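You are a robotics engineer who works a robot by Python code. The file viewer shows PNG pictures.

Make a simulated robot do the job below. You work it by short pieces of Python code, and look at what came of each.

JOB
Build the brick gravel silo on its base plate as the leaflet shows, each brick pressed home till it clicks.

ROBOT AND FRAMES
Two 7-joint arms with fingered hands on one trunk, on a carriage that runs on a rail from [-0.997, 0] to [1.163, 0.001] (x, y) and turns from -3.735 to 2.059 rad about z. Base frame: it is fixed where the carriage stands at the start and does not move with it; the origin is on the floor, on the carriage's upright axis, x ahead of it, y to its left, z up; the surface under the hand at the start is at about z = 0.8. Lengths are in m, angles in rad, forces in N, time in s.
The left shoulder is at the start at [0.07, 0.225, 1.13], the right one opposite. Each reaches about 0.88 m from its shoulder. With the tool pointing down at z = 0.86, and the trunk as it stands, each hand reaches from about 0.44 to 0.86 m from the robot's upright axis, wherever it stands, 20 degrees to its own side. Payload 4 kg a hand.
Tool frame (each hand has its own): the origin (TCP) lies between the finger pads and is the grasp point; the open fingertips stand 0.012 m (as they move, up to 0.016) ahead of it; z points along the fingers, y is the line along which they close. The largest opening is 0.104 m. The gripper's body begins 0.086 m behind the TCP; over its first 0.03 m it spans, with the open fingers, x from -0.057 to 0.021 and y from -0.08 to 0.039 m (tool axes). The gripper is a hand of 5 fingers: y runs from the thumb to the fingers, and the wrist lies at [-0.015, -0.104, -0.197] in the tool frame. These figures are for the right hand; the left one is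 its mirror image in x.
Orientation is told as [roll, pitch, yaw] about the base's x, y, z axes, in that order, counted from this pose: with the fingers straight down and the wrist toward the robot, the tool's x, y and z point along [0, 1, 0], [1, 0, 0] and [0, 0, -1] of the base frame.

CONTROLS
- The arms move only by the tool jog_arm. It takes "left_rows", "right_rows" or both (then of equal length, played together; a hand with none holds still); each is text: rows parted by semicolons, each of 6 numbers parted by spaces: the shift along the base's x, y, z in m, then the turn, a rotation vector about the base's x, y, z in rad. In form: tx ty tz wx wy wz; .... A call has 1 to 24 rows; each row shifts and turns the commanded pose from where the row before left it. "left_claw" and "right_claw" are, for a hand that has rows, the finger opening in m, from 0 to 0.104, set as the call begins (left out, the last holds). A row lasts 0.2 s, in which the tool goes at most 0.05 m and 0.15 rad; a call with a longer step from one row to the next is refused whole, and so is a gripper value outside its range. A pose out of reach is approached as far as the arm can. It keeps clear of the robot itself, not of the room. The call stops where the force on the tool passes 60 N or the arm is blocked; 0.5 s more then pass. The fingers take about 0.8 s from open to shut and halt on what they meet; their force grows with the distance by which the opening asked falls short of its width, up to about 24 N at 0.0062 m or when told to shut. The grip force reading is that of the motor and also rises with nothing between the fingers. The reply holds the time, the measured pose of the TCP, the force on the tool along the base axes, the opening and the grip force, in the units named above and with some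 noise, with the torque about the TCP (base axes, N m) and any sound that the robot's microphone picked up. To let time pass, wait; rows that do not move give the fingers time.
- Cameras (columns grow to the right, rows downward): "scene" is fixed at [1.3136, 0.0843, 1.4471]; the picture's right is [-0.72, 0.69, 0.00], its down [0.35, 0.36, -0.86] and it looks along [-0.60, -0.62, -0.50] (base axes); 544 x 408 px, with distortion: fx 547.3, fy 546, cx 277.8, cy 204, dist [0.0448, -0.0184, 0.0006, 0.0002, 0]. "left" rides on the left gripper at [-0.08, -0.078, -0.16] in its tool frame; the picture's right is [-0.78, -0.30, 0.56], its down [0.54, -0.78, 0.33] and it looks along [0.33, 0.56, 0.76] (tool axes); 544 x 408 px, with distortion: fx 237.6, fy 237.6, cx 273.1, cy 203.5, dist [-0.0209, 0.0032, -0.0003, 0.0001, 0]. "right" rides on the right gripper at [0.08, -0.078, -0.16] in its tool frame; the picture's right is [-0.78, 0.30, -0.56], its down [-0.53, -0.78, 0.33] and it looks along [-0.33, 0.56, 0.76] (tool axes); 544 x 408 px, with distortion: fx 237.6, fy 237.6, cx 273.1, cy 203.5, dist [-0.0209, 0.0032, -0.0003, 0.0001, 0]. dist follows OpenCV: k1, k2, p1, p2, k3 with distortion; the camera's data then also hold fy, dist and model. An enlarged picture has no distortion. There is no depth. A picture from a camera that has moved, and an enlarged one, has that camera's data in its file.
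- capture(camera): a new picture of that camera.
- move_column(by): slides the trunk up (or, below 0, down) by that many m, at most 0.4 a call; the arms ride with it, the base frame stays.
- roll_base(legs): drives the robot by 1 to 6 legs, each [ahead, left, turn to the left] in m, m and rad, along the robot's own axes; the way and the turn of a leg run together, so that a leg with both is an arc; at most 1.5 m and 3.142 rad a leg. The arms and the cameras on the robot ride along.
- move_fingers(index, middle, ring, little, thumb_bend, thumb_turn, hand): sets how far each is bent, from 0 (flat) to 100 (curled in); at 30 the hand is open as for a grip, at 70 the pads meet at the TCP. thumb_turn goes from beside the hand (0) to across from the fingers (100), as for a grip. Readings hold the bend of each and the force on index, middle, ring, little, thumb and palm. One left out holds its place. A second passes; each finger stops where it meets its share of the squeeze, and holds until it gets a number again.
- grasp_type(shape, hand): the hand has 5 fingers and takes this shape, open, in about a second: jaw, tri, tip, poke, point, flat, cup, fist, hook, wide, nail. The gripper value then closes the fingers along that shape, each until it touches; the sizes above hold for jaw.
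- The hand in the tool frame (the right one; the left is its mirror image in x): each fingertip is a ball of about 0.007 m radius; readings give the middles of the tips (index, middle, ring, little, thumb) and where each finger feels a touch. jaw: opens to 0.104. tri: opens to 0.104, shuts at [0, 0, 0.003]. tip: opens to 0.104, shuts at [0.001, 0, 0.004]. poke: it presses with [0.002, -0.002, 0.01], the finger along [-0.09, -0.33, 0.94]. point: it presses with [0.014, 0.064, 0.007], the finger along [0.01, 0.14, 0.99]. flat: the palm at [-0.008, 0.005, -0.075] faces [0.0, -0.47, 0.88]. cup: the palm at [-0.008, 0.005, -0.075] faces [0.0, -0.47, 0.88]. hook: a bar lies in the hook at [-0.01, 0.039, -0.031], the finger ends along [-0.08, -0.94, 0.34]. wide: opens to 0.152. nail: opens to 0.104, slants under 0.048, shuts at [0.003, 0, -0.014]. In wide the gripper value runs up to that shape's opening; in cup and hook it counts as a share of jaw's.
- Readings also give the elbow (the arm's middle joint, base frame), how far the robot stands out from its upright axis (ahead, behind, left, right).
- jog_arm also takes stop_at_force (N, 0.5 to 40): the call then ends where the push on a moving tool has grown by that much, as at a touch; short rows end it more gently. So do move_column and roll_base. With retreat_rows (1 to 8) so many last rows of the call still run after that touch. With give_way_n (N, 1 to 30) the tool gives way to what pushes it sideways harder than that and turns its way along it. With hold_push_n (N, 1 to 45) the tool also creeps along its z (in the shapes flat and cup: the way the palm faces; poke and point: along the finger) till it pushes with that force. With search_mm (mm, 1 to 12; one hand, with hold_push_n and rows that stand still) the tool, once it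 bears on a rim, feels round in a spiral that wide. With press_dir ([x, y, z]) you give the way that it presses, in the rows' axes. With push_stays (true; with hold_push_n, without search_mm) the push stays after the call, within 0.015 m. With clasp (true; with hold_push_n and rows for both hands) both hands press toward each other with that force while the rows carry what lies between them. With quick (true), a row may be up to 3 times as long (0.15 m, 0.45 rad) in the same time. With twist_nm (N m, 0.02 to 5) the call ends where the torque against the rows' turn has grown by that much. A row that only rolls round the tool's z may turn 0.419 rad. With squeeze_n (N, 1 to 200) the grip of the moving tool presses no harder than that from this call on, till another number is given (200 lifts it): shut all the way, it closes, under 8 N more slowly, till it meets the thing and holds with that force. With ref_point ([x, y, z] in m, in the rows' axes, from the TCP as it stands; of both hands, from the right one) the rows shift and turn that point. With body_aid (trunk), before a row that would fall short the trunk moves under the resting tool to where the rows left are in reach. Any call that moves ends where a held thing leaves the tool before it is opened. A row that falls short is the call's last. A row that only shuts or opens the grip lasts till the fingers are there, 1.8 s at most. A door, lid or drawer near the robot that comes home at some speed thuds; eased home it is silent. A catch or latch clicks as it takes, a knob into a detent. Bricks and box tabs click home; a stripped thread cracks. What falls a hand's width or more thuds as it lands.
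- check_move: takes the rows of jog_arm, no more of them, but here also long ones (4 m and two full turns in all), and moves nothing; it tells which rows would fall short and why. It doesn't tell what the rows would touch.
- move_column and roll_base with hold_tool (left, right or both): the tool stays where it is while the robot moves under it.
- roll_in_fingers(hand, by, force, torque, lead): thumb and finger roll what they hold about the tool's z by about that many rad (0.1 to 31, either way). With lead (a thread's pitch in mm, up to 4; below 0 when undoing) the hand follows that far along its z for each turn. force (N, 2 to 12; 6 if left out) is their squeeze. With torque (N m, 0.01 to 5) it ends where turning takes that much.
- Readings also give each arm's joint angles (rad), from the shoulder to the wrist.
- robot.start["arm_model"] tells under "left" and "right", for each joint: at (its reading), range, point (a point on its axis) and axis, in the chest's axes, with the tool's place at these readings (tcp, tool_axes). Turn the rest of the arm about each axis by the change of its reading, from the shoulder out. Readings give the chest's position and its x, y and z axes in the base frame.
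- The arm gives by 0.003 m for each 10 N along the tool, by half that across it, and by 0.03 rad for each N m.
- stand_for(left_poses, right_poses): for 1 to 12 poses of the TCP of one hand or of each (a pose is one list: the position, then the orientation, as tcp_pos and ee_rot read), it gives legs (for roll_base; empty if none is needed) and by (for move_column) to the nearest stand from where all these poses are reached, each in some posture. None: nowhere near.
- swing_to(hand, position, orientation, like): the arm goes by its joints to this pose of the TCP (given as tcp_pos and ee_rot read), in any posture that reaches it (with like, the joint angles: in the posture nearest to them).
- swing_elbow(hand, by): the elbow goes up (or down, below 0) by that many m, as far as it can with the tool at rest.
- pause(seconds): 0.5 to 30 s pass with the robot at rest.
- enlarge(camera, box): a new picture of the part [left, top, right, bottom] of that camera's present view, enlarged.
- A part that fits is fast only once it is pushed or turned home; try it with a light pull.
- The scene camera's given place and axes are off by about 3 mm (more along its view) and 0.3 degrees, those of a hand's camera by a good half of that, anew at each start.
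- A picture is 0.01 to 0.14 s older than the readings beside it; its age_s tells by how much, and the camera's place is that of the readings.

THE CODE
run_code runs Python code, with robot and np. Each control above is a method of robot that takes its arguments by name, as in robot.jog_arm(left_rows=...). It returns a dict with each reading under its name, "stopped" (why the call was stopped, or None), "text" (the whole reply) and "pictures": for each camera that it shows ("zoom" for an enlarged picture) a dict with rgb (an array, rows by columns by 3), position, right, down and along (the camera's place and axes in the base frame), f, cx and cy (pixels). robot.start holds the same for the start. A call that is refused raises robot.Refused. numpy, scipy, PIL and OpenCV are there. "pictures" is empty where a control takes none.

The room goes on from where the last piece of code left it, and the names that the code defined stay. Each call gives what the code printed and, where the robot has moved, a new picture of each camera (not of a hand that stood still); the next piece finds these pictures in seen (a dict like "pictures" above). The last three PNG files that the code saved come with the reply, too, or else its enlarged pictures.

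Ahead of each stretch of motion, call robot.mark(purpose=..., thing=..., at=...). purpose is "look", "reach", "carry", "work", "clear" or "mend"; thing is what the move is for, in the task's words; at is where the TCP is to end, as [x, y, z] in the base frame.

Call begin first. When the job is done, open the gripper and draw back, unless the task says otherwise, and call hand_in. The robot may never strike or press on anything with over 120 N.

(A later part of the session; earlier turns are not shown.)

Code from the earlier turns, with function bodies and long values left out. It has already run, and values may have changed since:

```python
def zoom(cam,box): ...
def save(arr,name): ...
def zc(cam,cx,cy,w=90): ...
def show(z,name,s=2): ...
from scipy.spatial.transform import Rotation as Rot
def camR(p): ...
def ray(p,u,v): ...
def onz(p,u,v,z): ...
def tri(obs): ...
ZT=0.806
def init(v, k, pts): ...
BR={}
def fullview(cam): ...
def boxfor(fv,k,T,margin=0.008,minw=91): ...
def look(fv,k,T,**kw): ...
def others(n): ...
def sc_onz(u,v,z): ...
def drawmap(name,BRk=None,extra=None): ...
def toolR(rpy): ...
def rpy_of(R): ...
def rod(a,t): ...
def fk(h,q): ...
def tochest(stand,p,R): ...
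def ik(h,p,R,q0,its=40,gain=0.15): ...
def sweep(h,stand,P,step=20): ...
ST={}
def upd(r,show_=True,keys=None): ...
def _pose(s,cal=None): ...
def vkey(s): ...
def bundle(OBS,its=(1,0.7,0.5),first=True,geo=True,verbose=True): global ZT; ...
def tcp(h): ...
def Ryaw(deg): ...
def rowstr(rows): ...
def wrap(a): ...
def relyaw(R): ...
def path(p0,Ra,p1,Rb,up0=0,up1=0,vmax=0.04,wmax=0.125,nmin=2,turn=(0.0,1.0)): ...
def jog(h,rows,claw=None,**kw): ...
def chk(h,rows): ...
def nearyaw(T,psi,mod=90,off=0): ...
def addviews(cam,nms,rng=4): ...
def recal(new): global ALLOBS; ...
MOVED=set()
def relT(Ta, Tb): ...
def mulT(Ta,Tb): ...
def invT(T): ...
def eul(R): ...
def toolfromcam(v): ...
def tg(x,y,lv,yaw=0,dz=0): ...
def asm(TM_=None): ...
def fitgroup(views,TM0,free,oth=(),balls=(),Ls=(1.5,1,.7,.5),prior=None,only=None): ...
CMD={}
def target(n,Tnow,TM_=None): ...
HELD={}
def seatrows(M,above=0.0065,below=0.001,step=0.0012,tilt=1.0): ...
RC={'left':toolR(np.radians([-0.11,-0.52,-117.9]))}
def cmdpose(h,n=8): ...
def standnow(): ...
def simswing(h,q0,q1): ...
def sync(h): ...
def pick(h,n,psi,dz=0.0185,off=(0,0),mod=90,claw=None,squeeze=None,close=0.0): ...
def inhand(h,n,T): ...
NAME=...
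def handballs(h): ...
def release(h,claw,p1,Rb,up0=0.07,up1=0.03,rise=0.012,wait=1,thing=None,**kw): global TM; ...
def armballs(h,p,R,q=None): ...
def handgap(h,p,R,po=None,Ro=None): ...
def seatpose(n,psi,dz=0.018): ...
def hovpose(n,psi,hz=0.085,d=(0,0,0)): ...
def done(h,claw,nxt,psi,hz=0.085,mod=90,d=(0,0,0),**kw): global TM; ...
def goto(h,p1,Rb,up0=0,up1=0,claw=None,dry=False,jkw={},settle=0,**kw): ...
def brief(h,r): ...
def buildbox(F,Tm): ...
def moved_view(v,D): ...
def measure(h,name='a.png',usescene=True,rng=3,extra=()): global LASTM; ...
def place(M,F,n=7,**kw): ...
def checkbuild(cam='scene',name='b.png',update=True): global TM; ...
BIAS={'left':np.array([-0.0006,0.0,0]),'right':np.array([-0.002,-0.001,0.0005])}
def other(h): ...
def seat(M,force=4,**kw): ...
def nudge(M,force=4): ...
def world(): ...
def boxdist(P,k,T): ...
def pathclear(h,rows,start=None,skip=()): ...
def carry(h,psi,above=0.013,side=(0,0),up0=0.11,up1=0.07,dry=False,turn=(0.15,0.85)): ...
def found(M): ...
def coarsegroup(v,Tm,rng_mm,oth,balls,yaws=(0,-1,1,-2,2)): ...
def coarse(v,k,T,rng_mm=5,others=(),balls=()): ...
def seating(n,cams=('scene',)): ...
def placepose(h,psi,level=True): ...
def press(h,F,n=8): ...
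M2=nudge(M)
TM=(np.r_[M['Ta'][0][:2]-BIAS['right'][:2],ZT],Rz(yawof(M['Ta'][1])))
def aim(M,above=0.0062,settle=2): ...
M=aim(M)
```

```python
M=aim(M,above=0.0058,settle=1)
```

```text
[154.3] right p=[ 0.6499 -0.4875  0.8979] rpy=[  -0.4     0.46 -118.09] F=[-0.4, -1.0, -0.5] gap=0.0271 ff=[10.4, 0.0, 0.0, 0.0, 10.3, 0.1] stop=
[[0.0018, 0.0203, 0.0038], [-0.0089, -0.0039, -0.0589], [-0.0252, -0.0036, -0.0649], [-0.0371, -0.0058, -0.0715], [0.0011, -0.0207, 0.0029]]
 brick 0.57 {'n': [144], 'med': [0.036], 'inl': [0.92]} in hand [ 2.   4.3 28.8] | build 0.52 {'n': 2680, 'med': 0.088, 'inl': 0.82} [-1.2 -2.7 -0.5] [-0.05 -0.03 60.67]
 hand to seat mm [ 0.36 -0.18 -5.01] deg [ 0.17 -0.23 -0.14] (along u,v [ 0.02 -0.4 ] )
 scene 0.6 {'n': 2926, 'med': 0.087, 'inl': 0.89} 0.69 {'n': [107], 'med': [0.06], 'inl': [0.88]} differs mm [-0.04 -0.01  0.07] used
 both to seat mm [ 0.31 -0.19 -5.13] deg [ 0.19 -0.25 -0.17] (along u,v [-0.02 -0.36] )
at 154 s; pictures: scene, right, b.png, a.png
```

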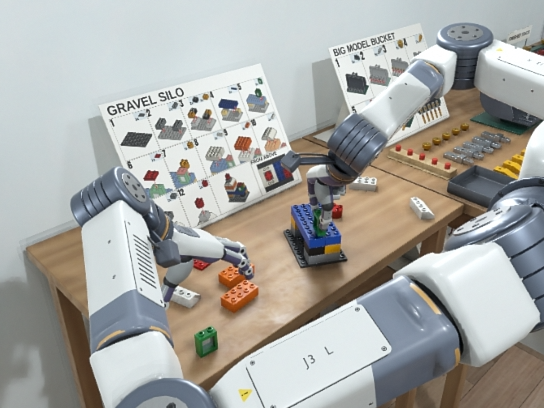

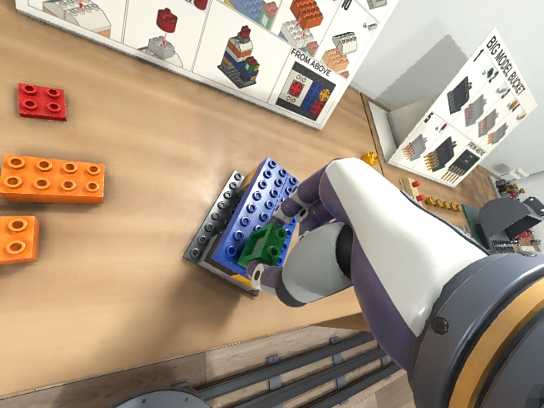

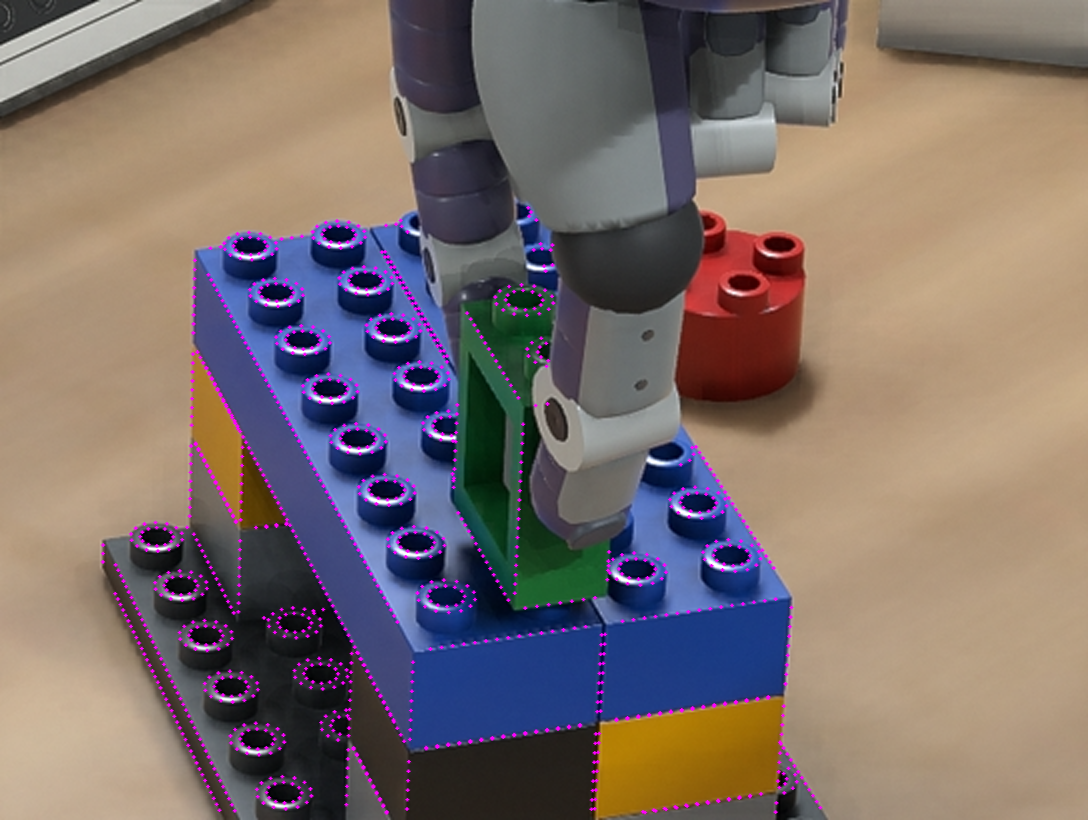

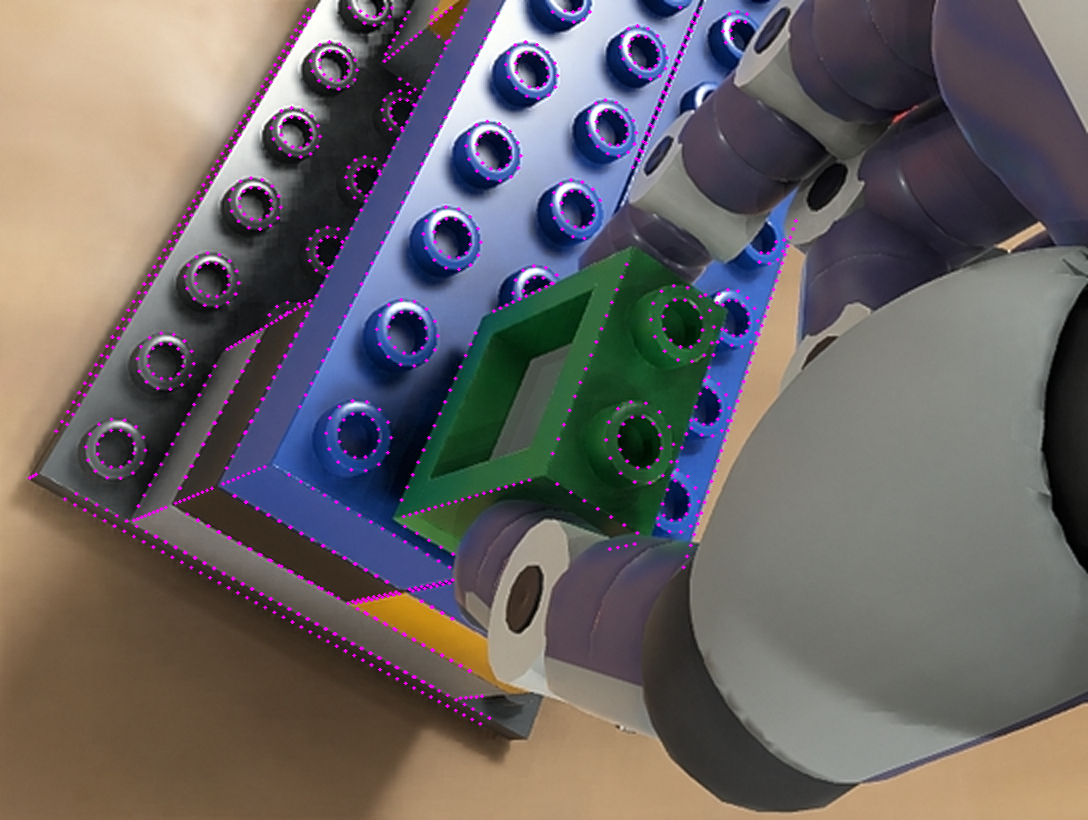

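```python
robot.mark(purpose='work',thing=NAME['win2'],at=(tcp('right')[0]-[0,0,0.005]).round(3).tolist())
r=jog('right',[np.zeros(6)]*3,hold_push_n=13,search_mm=2,press_dir=[0,0,-1]); print(r['stopped'],r.get('heard'),ST['right_fingertips'])
M=measure('right')
```

```text
[157.3] right p=[ 0.6513 -0.4896  0.8918] rpy=[  -0.11    0.11 -118.32] F=[-0.9, 1.5, 4.1] gap=0.0273 ff=[10.3, 0.0, 0.0, 0.0, 11.3, 0.0] stop=stopped in row 3 (right hand): it sank and bears again, or is held from two sides; the com the right tool went since the first touch: [0.0002, -0.0008, -0.0019] heard: click
stopped in row 3 (right hand): it sank and bears again, or is held from two sides; the commanded pose is now the measured one click [[0.0018, 0.0203, 0.0038], [-0.0089, -0.0039, -0.0589], [-0.0252, -0.0036, -0.0649], [-0.0371, -0.0058, -0.0715], [0.0011, -0.0207, 0.0029]]
 brick 0.62 {'n': [142], 'med': [0.046], 'inl': [0.94]} in hand [-0.6  1.3 26.3] | build 0.55 {'n': 2514, 'med': 0.092, 'inl': 0.8} [-0.9 -1.1  0.8] [-0.02 -0.06 60.91]
 hand to seat mm [-0.07 -0.03 -0.18] deg [ 0.12  0.06 -0.02] (along u,v [-0.06  0.05] )
 scene 0.61 {'n': 2875, 'med': 0.085, 'inl': 0.89} 0.68 {'n': [83], 'med': [0.055], 'inl': [0.96]} differs mm [ 0.03  0.   -0.03] used
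 both to seat mm [-0.1  -0.02 -0.15] deg [ 0.12  0.13 -0.02] (along u,v [-0.07  0.08] )
at 157 s; pictures: scene, right, b.png, a.png
```

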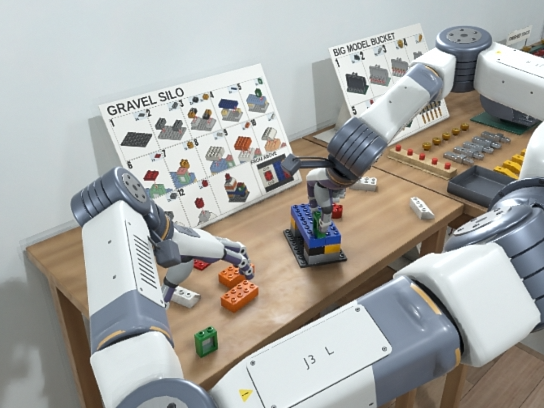

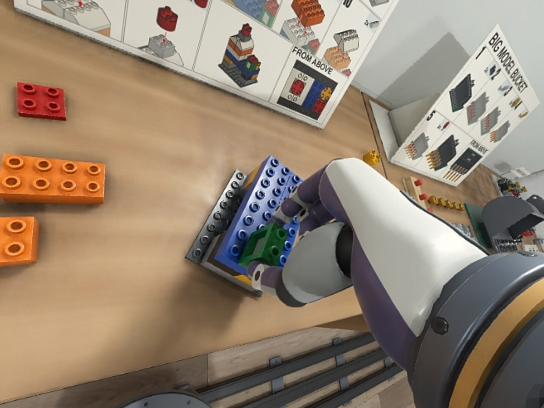

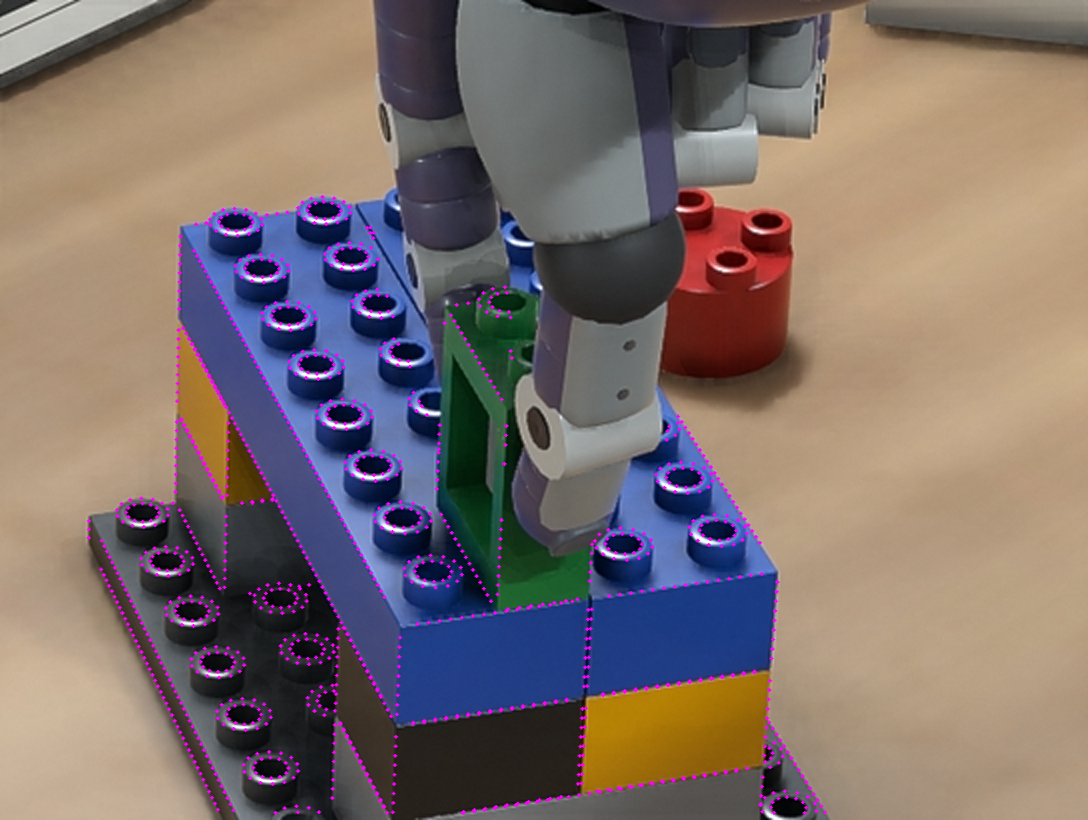

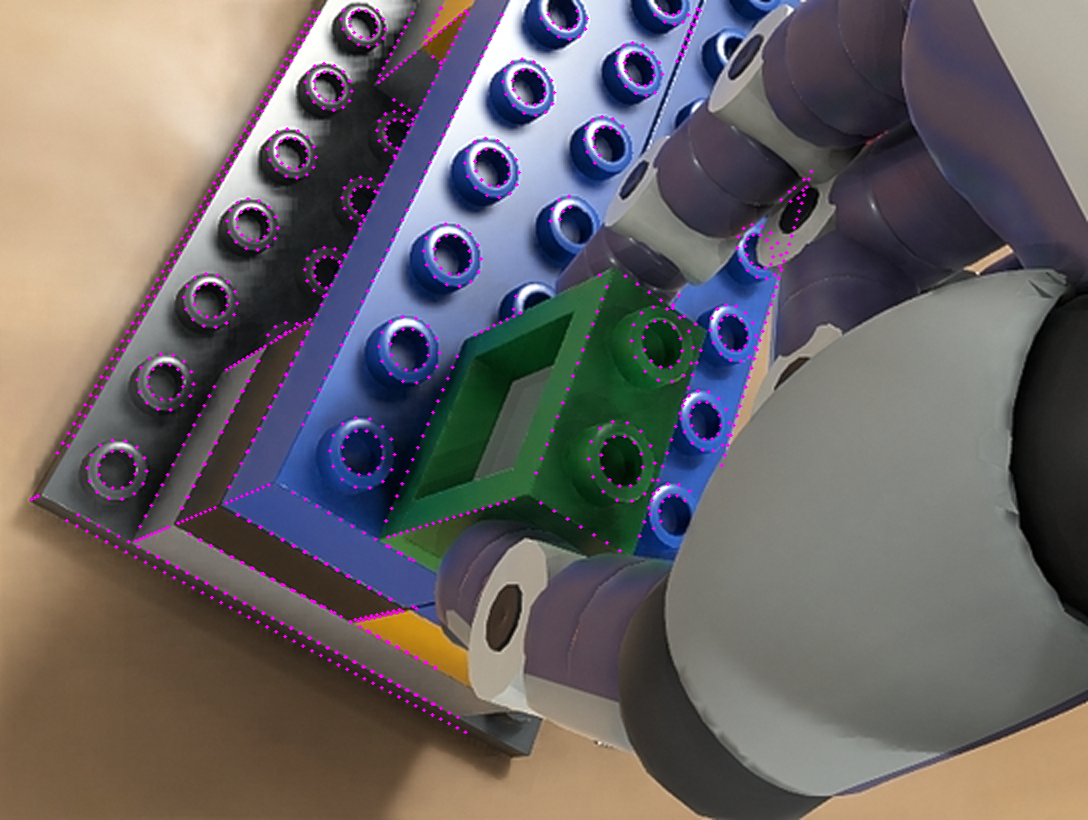

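```python
r=done('right',0.048,'yround',-33,up0=0.07,rise=0.025)
va=checkbuild('scene')
hov,Rb=hovpose('win1',-96,0.07)
robot.mark(purpose='reach',thing=NAME['win1'],at=(BR['win1'][1][0]+[0,0,0.026]).round(3).tolist())
r=upd(robot.grasp_type(shape='tip',hand='left')); brief('left',r); print(ST['left_fingertips'])
F=fullview('left'); v=look(F,*BR['win1']); T1,s=coarse(v,*BR['win1'],3,(),handballs('left')); T1,i=fit([v],'win',T1,free=range(6),Ls=(1,.7,.5),prior=[1,1,1,.1,.1,3]); print(s,i,(T1[0]-BR['win1'][1][0])*1e3,eul(T1[1]))
if pick('left','win1',-96,dz=0.026,off=(0,0.0008),mod=180,claw=0.046,squeeze=12):
    if carry('left',-30,side=(0,-0.006),above=0.011,up0=0.13,up1=0.04): M=measure('left')
```

```text
commanded minus measured mm [-1.2  0.6 -2. ] F 4.1
[160.9] right p=[ 0.3081 -0.6983  0.8857] rpy=[   0.17    0.06 -123.13] F=[1.1, -0.6, -0.7] gap=0.0482 ff=[0.0, 0.0, 0.1, 0.0, 0.0, 0.0] stop=
   off by mm [-0.1 -1.3  0.2] deg [-0.05 -0.18  0.48] q [1.67, 0.784, -1.857, 1.382, 1.038, -1.171, 1.368]
 build from scene 0.54 {'n': 2030, 'med': 0.1, 'inl': 0.84} shift mm [1.59 0.61 0.  ] at [ 0.6214 -0.5279  0.8005] yaw 60.86 ok
[161.8] left p=[ 0.9534 -0.4471  0.9063] rpy=[  0.06  -0.17 174.18] F=[0.5, 0.0, -1.1] gap=0.0911 ff=[0.0, 0.0, 0.0, 0.0, 0.0, 0.0] stop=
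[[0.0001, 0.0591, 0.0021], [0.0093, -0.0034, -0.0449], [0.0253, -0.0073, -0.0523], [0.0361, -0.0082, -0.0555], [-0.0005, -0.0598, 0.003]]
0.6710702666355212 {'n': [170], 'med': [0.051], 'inl': [0.9]} [ 1.60215318 -0.02348249 -0.66247656] [ -0.01  -0.   174.44]
[163.7] left p=[ 0.9526 -0.4478  0.824 ] rpy=[  0.06  -0.17 174.18] F=[-0.6, -0.9, -0.2] gap=0.0453 ff=[0.0, 0.0, 0.1, 0.0, 0.0, 0.1] stop=
   off by mm [-0.9  0.8 -2.5] deg [-0.04  0.18 -0.16]
[165.3] left p=[ 0.9528 -0.4477  0.8242] rpy=[  0.06  -0.17 174.18] F=[0.2, 0.4, -0.3] gap=0.0268 ff=[10.7, 0.0, 0.0, 0.0, 10.8, 0.0] stop=
   tips [[-0.0012, 0.02, 0.0032], [0.008, -0.0038, -0.0527], [0.0249, -0.0073, -0.0603], [0.0363, -0.0083, -0.0662], [-0.0001, -0.0204, 0.0024]] touch [[-0.0012, 0.0156, 0.0044], None, None, None, [-0.0005, -0.016, 0.0031]]
   in hand 0.52 {'n': [121], 'med': [0.048], 'inl': [0.85]} [ 1.3 -3.7 23.6] moved [ 2.  -0.6  0.1] [ -0.55   0.58 173.47] was 174.34
   clearance hand-orange2:66 hand-orange2:68 orange2:62 orange2:61 orange2:65 orange2:72 orange2:76 orange2:79 orange2:81 hand-win2:70 blue1:52 hand-win2:30 hand-win2:9 hand-win2:3
[168.6] left p=[ 0.6681 -0.5028  0.8972] rpy=[   0.74   -0.69 -118.37] F=[0.1, -0.4, 0.2] gap=0.027 ff=[11.5, 0.1, 0.0, 0.1, 11.5, 0.0] stop=
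   off by mm [ 0.7 -0.  -1.9] deg [-0.   -0.16  0.07]
   q [1.014, 0.483, -1.049, 2.054, 0.731, -1.531, 0.754] elbow [1.015, -0.3306, 0.9689]
 brick 0.48 {'n': [115], 'med': [0.05], 'inl': [0.92]} in hand [ 0.1 -1.  24.1] | build 0.56 {'n': 3120, 'med': 0.126, 'inl': 0.69} [ 0.5 -0.1 -0.2] [-0.1  -0.07 60.9 ]
 hand to seat mm [-2.77  4.73 -8.75] deg [-0.69 -0.45 -1.93] (along u,v [2.77 4.73] )
 scene 0.42 {'n': 1952, 'med': 0.09, 'inl': 0.8} 0.42 {'n': [68], 'med': [0.071], 'inl': [0.53]} differs mm [ 0.5  -0.27 -0.29] used
 both to seat mm [-3.05  5.34 -8.26] deg [-0.35 -0.2  -1.79] (along u,v [3.18 5.27] )
at 169 s; pictures: scene, right, left, c.png, b.png, a.png
```

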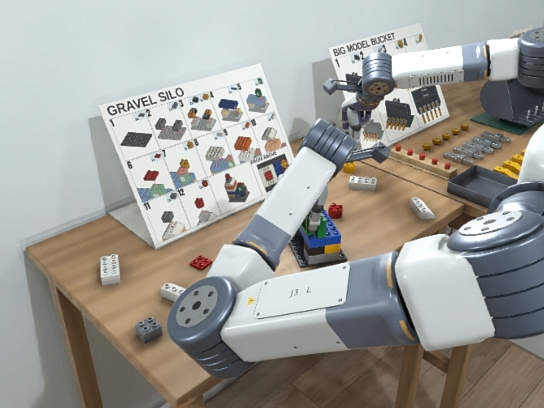

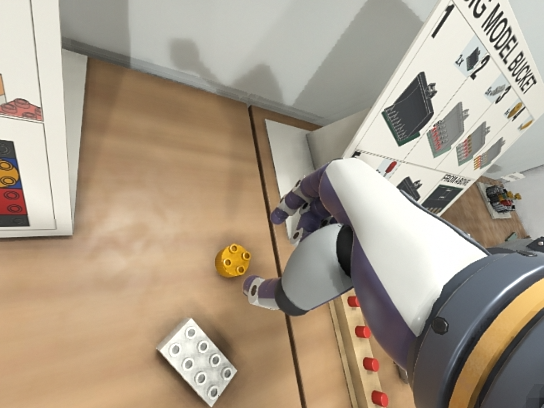

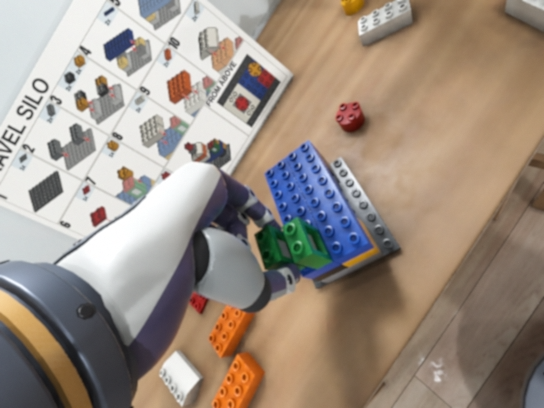

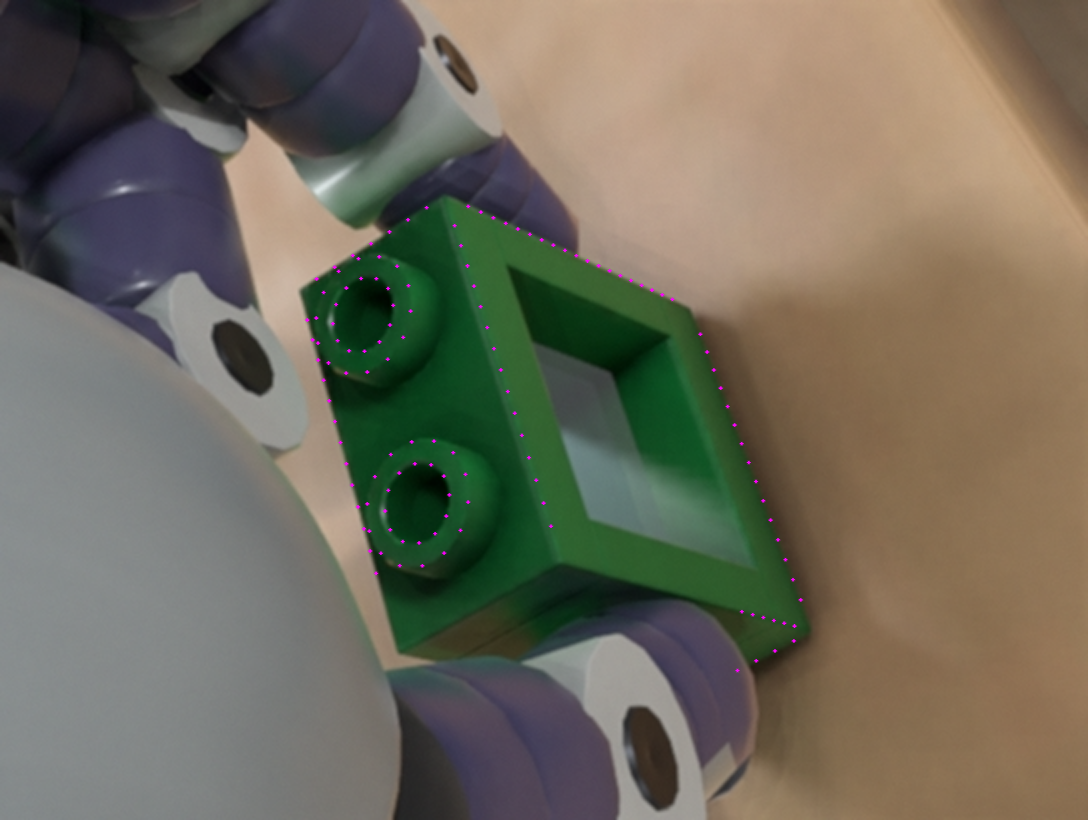

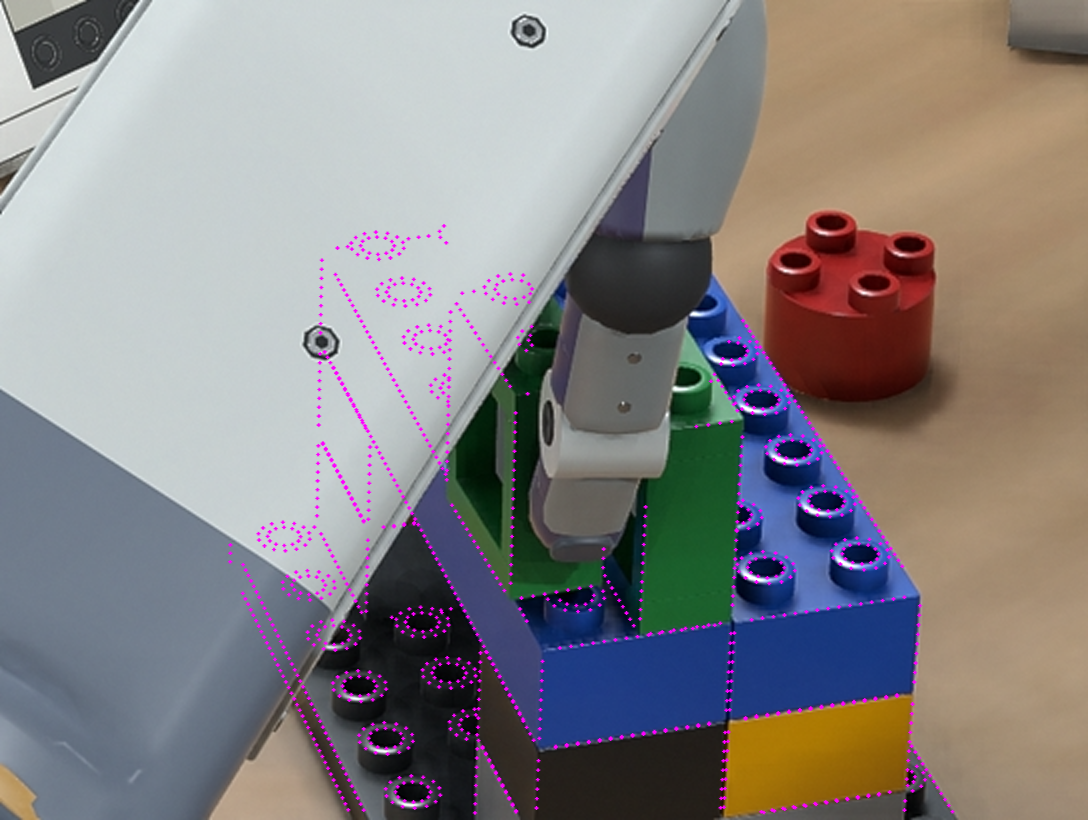

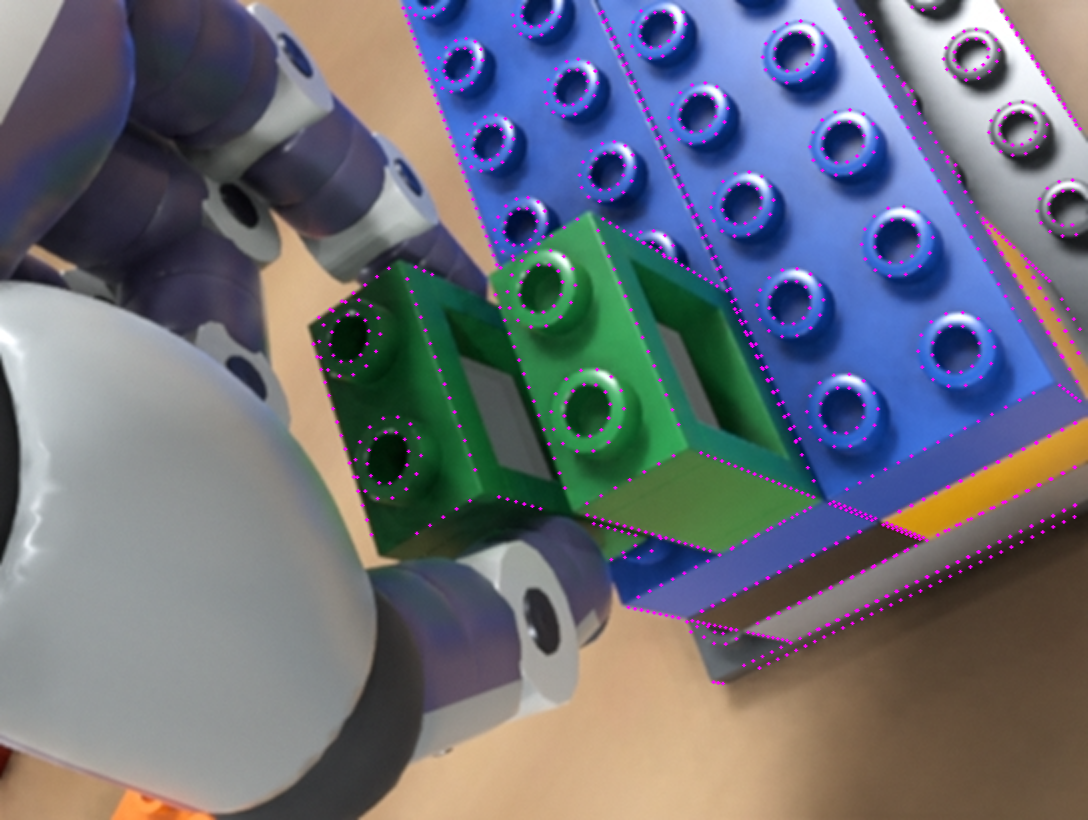

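```python
def aim(M,above=0.0058,settle=1,short=(0,0)):
    h=M['h']; M=dict(M); M['d']=M['d']+TM[1]@np.r_[short,0]; rows,pseat=seatrows(M,above=above); rows=rows[:2]+[np.zeros(6)]*settle
    n=HELD[h][0]; robot.mark(purpose='carry',thing=NAME[n],at=pseat.round(3).tolist())
    HELD[h]=(n,relT(tcp(h),M['Tb'])); RC[h]=Rot.from_rotvec(np.sum(rows,0)[3:]).as_matrix()@(CMD[h][1] if CMD.get(h) else RC[h]); CMD[h]=None
    jog(h,rows); return measure(h,extra=[other(h)])
def aimed(M,tol=0.0007):
    k=BR[HELD[M['h']][0]][0]; return np.linalg.norm(M['d'][:2])+0.7*abs(M['w'][2])*np.abs(studs(k)).max()<tol
def feel(M,F,mm=2):
    h=M['h']; robot.mark(purpose='work',thing=NAME[HELD[h][0]],at=(tcp(h)[0]+M['d']).round(3).tolist())
    r=jog(h,[np.zeros(6)]*3,hold_push_n=F,search_mm=mm,press_dir=[0,0,-1]); print('  ',r['stopped'],'| heard',r.get('heard'))
    measure(h,extra=[other(h)]); return 'click' in str(r.get('heard'))
M=aim(M,short=(0,-0.0002))
if aimed(M): ok=feel(M,13)
```

```text
[169.3] left p=[ 0.664  -0.4959  0.8919] rpy=[   0.63   -1.03 -120.32] F=[-0.1, -0.2, -0.5] gap=0.027 ff=[11.5, 0.1, 0.1, 0.0, 11.5, 0.0] stop=
 brick 0.48 {'n': [111], 'med': [0.06], 'inl': [0.89]} in hand [ 0.7 -0.6 20.9] | build 0.54 {'n': 3007, 'med': 0.126, 'inl': 0.69} [-0.3  0.6 -0.2] [-0.07 -0.1  60.85]
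 hand to seat mm [ 0.36 -0.91 -6.6 ] deg [-0.33 -0.58 -0.21] (along u,v [-0.64 -0.75] )
 scene 0.39 {'n': 1790, 'med': 0.098, 'inl': 0.78} 0.46 {'n': [69], 'med': [0.085], 'inl': [0.6]} differs mm [ 0.46 -0.24 -0.28] used
 both to seat mm [ 0.11 -0.35 -6.11] deg [-0.08 -0.36 -0.17] (along u,v [-0.26 -0.25] )
right failed 'NoneType' object is not iterable
[172.5] left p=[ 0.6641 -0.498   0.8886] rpy=[   0.74   -1.15 -120.44] F=[-0.8, -0.9, 2.5] gap=0.0269 ff=[12.1, 0.0, 0.0, 0.1, 11.6, 0.0] stop=stopped in row 3 (left hand): it sank and bears again, or is held from two sides; the comm the left tool went since the first touch: [0.0001, -0.0019, -0.0009] heard: click
   stopped in row 3 (left hand): it sank and bears again, or is held from two sides; the commanded pose is now the measured one | heard click
 brick 0.53 {'n': [105], 'med': [0.039], 'inl': [0.91]} in hand [ 1.8  0.  23.3] | build 0.51 {'n': 3016, 'med': 0.128, 'inl': 0.69} [ 0.3 -1.9  0.5] [-0.02 -0.07 60.44]
 hand to seat mm [ 0.49 -0.46 -0.34] deg [-0.4  -0.63 -0.34] (along u,v [-0.15 -0.65] )
 scene 0.38 {'n': 1757, 'med': 0.11, 'inl': 0.78} 0.41 {'n': [71], 'med': [0.092], 'inl': [0.5]} differs mm [ 0.43 -0.23 -0.25] used
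 both to seat mm [0.27 0.15 0.01] deg [ 0.11 -0.41 -0.17] (along u,v [ 0.26 -0.16] )
right failed 'NoneType' object is not iterable
at 172 s; pictures: scene, left, b.png, a.png
```

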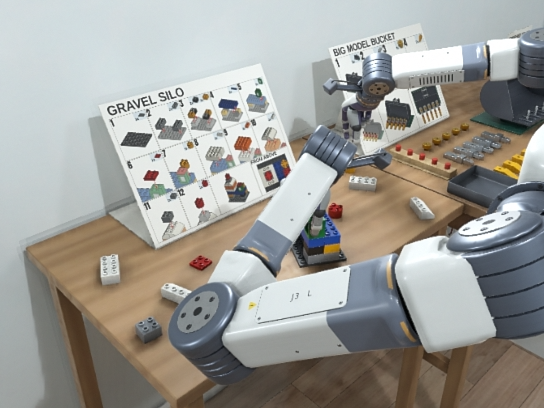

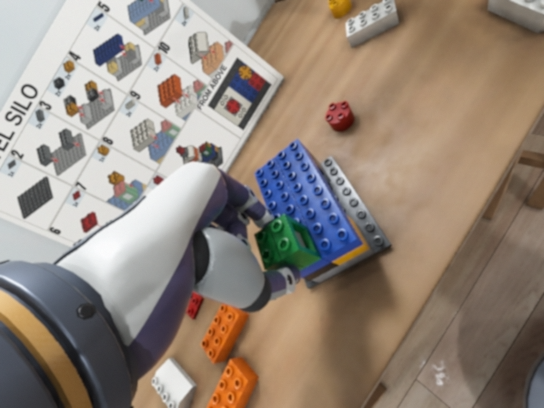

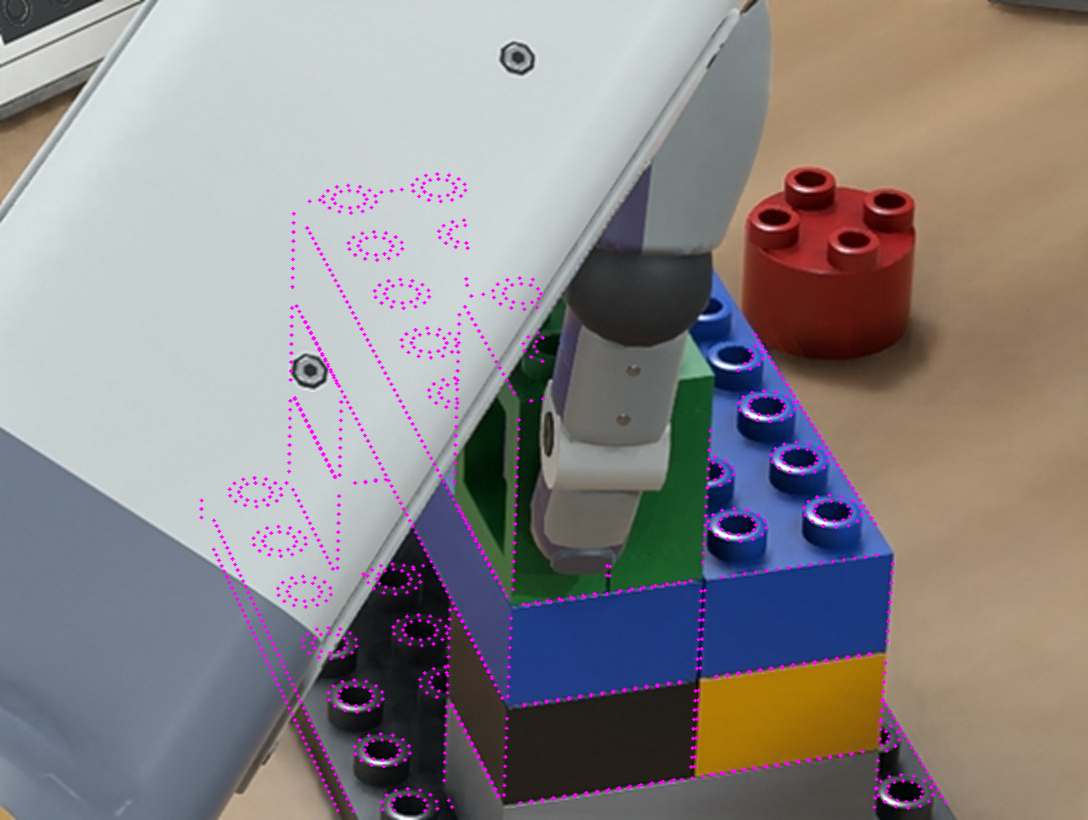

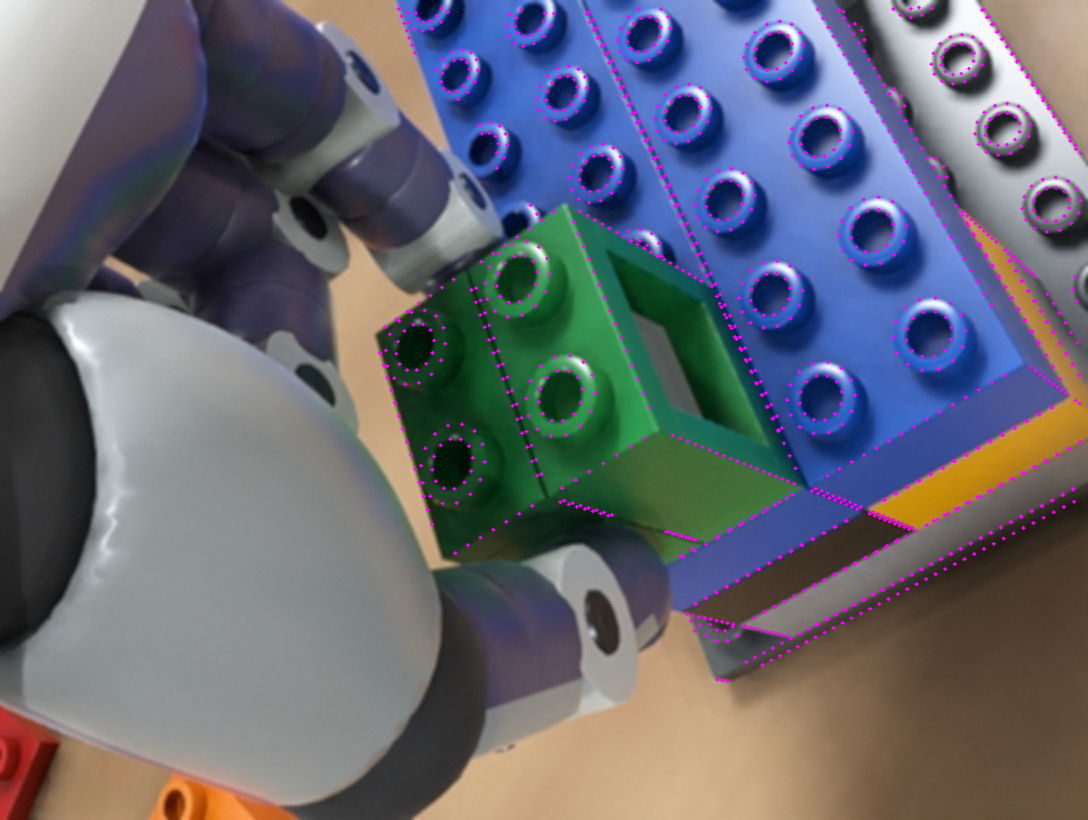

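```python
r=done('left',0.046,'redplate',12,hz=0.06,up0=0.05,up1=0.06,rise=0.028)
va=checkbuild('scene'); seating('win1'); seating('win2')
robot.mark(purpose='reach',thing=NAME['redplate'],at=(BR['redplate'][1][0]+[0,0,0.011]).round(3).tolist())
r=upd(robot.grasp_type(shape='tri',hand='left')); brief('left',r); print(ST['left_fingertips'])
F=fullview('left'); v=look(F,*BR['redplate']); T1,s=coarse(v,*BR['redplate'],3,(),handballs('left')); T1,i=fit([v],'p22',T1,free=range(6),Ls=(1,.7,.5),prior=[1,1,1,.1,.1,3]); print(s,i,(T1[0]-BR['redplate'][1][0])*1e3,eul(T1[1]))
print(sync('left'),tcp('left')[0])
```

```text
commanded minus measured mm [ 0.6 -0.6 -3.1] F 2.5
[175.7] left p=[ 0.8244 -0.6375  0.86  ] rpy=[ -0.29   0.   -78.61] F=[0.2, 0.3, -1.4] gap=0.0461 ff=[0.0, 0.0, 0.0, 0.0, 0.0, 0.0] stop=
   off by mm [-0.2 -0.2 -0.5] deg [-0.06  0.28 -0.16] q [0.995, 0.574, -0.948, 1.669, 0.555, -1.518, 0.99]
 build from scene 0.56 {'n': 2010, 'med': 0.103, 'inl': 0.81} shift mm [-0.12  0.81  0.  ] at [ 0.6215 -0.529   0.8005] yaw 60.32 ok
   scene 0.57 {'n': 3444, 'med': 0.088, 'inl': 0.84}
 seating win1 {'n': [170], 'med': [0.063], 'inl': [0.96]} corner heights mm [0.06, 0.07, 0.15, 0.16]
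   scene 0.58 {'n': 3525, 'med': 0.092, 'inl': 0.86}
 seating win2 {'n': [136], 'med': [0.068], 'inl': [0.96]} corner heights mm [0.09, 0.11, 0.23, 0.24]
[176.6] left p=[ 0.8245 -0.6374  0.8603] rpy=[ -0.29   0.   -78.61] F=[-0.2, -0.1, 0.0] gap=0.0943 ff=[0.0, 0.0, 0.0, 0.1, 0.0, 0.1] stop=
[[-0.0078, 0.0575, 0.0033], [0.0089, 0.0541, 0.0035], [0.0252, -0.0074, -0.0549], [0.0354, -0.0083, -0.0617], [0.0006, -0.0589, 0.0016]]
0.7531277650612619 {'n': [203], 'med': [0.023], 'inl': [0.99]} [-1.58956343 -0.8189183  -0.11465177] [  -0.      0.01 -168.4 ]
[ 0.82461806 -0.6382278   0.86122257] [ 0.8245 -0.6374  0.8603]
at 177 s; pictures: scene, left, b.png
```

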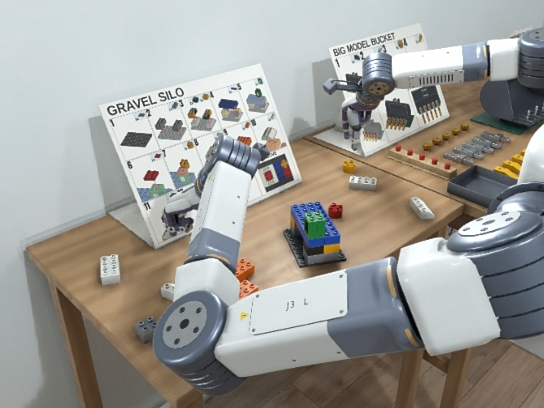

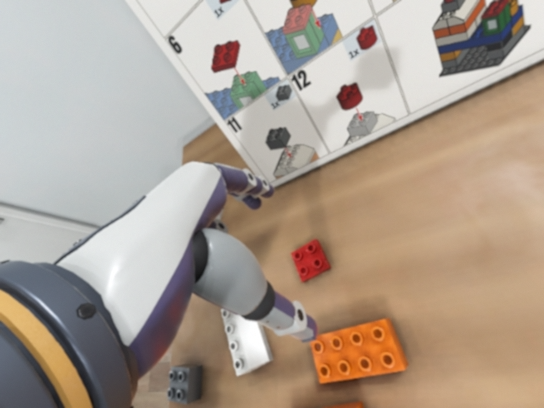

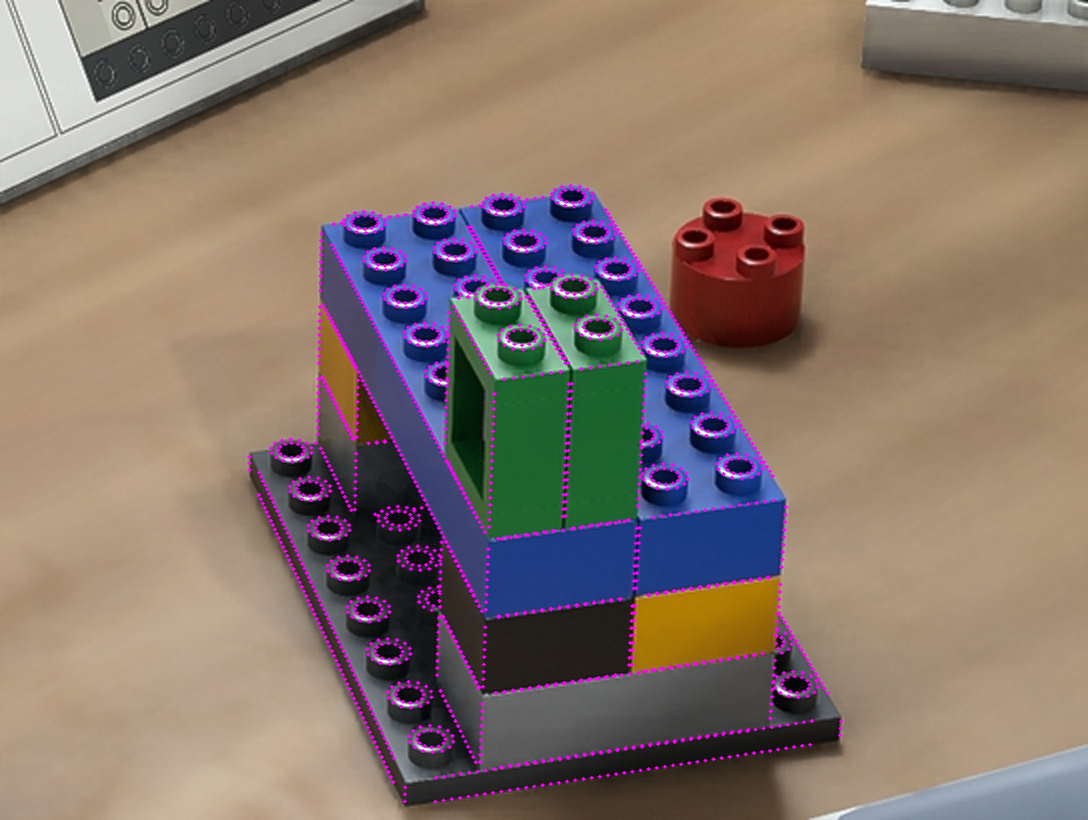

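```python
k,T=BR['redplate']; Rb=Ryaw(nearyaw(T,12)); g=T[0]+[-0.0006,0,0.016]
r=goto('left',g,Rb,up1=0.02,claw=0.044,vmax=0.016,settle=1); print(ST['left_fingertips'])
r=jog('left',[np.r_[0,0,-0.001,0,0,0]]*7,stop_at_force=1.5); CMD['left']=None
r=jog('left',[np.zeros(6)],claw=0.0,squeeze_n=14); print(ST['left_fingertips'],ST['left_touch'])
MOVED.add('redplate'); inhand('left','redplate',T)
```

```text
[178.4] left p=[ 0.8239 -0.636   0.8166] rpy=[ -0.29   0.   -78.61] F=[-0.3, 0.0, -0.7] gap=0.0431 ff=[0.0, 0.0, 0.0, 0.0, 0.1, 0.1] stop=
   off by mm [-0.1  1.3  0.1] deg [-0.06  0.28 -0.16]
[[-0.0077, 0.0284, 0.0035], [0.0087, 0.0291, 0.0034], [0.0252, -0.0074, -0.0549], [0.0369, -0.0085, -0.0608], [0.0002, -0.0289, 0.0031]]
[180.3] left p=[ 0.8232 -0.6361  0.8131] rpy=[ -0.29   0.   -78.61] F=[0.3, -0.4, -0.2] gap=0.0443 ff=[0.1, 0.0, 0.1, 0.0, 0.2, 0.0] stop=stopped in row 7 (left hand): the force on the tool changed by as much as was asked; the c
[181.0] left p=[ 0.8232 -0.636   0.8134] rpy=[ -0.29   0.   -78.61] F=[-0.1, 0.4, 1.6] gap=0.0297 ff=[0.6, 0.4, 0.0, 0.1, 1.2, 0.0] stop=
[[-0.0091, 0.0199, 0.0039], [0.0093, 0.021, 0.0041], [0.0252, -0.0074, -0.0549], [0.0371, -0.0086, -0.0619], [0.0002, -0.0229, 0.0024]] [[-0.0078, 0.0137, 0.0057], None, None, None, [-0.0018, -0.021, 0.0091]]
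   in hand 0.7 {'n': [162], 'med': [0.041], 'inl': [0.96]} [ 0.8  0.  12.7] moved [-0.7  1.4  0.2] [  -0.22    0.15 -170.09] was -168.45
at 181 s; pictures: scene, left, c.png
```

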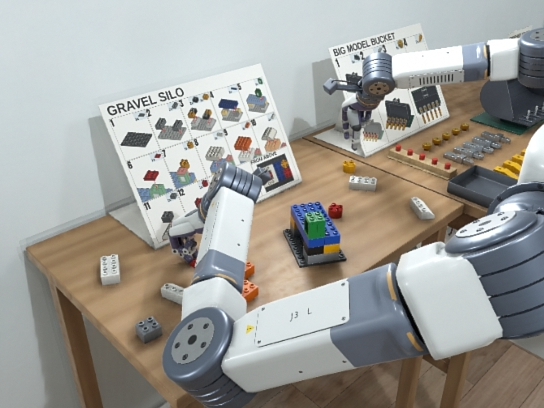

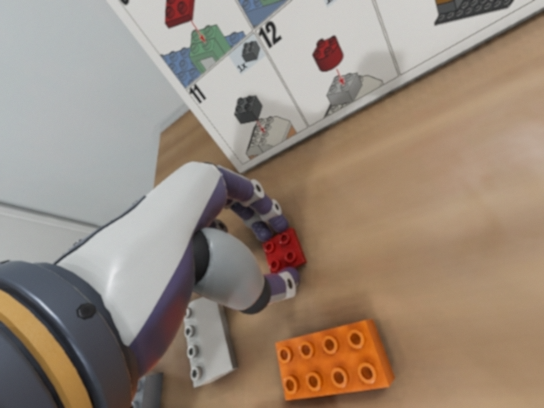

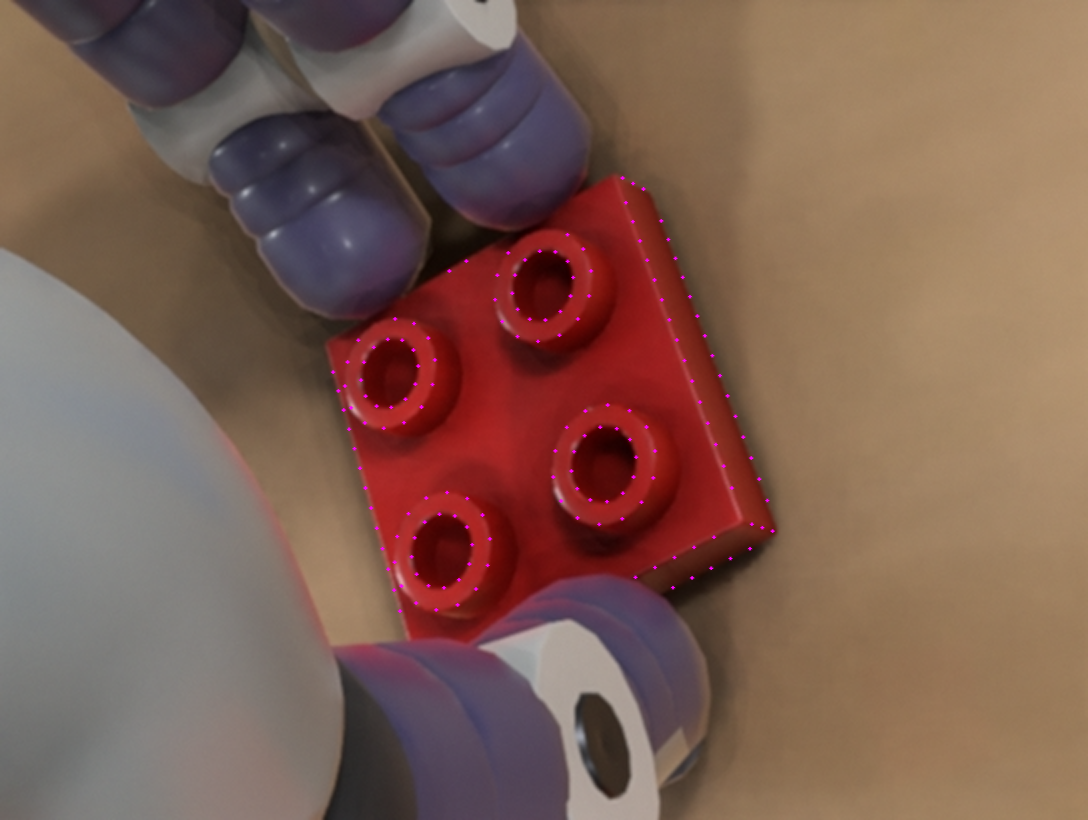

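```python
r=jog('left',[np.r_[0,0,-0.002,0,0,0]]+[np.zeros(6)]*3); print(ST['left_fingertips'],ST['left_touch'],ST['left_grasp_force'])
inhand('left','redplate',T)
```

```text
[182.0] left p=[ 0.8231 -0.6359  0.8136] rpy=[ -0.29  -0.06 -78.61] F=[-0.3, 1.4, 3.1] gap=0.0275 ff=[2.6, 1.7, 0.1, 0.0, 5.5, 0.0] stop=
[[-0.0087, 0.0194, 0.0038], [0.0093, 0.0193, 0.0038], [0.0252, -0.0069, -0.0591], [0.0366, -0.0071, -0.0654], [0.0002, -0.0226, 0.0036]] [[-0.0082, 0.0142, 0.006], [0.0091, 0.0141, 0.0059], None, None, [-0.0007, -0.0166, 0.0064]] 4.9
   in hand 0.67 {'n': [156], 'med': [0.04], 'inl': [0.96]} [ 0.9 -0.5 13. ] moved [-0.9  2.   0.1] [  -0.1     0.09 -170.06] was -168.45
at 182 s; pictures: scene, c.png
```

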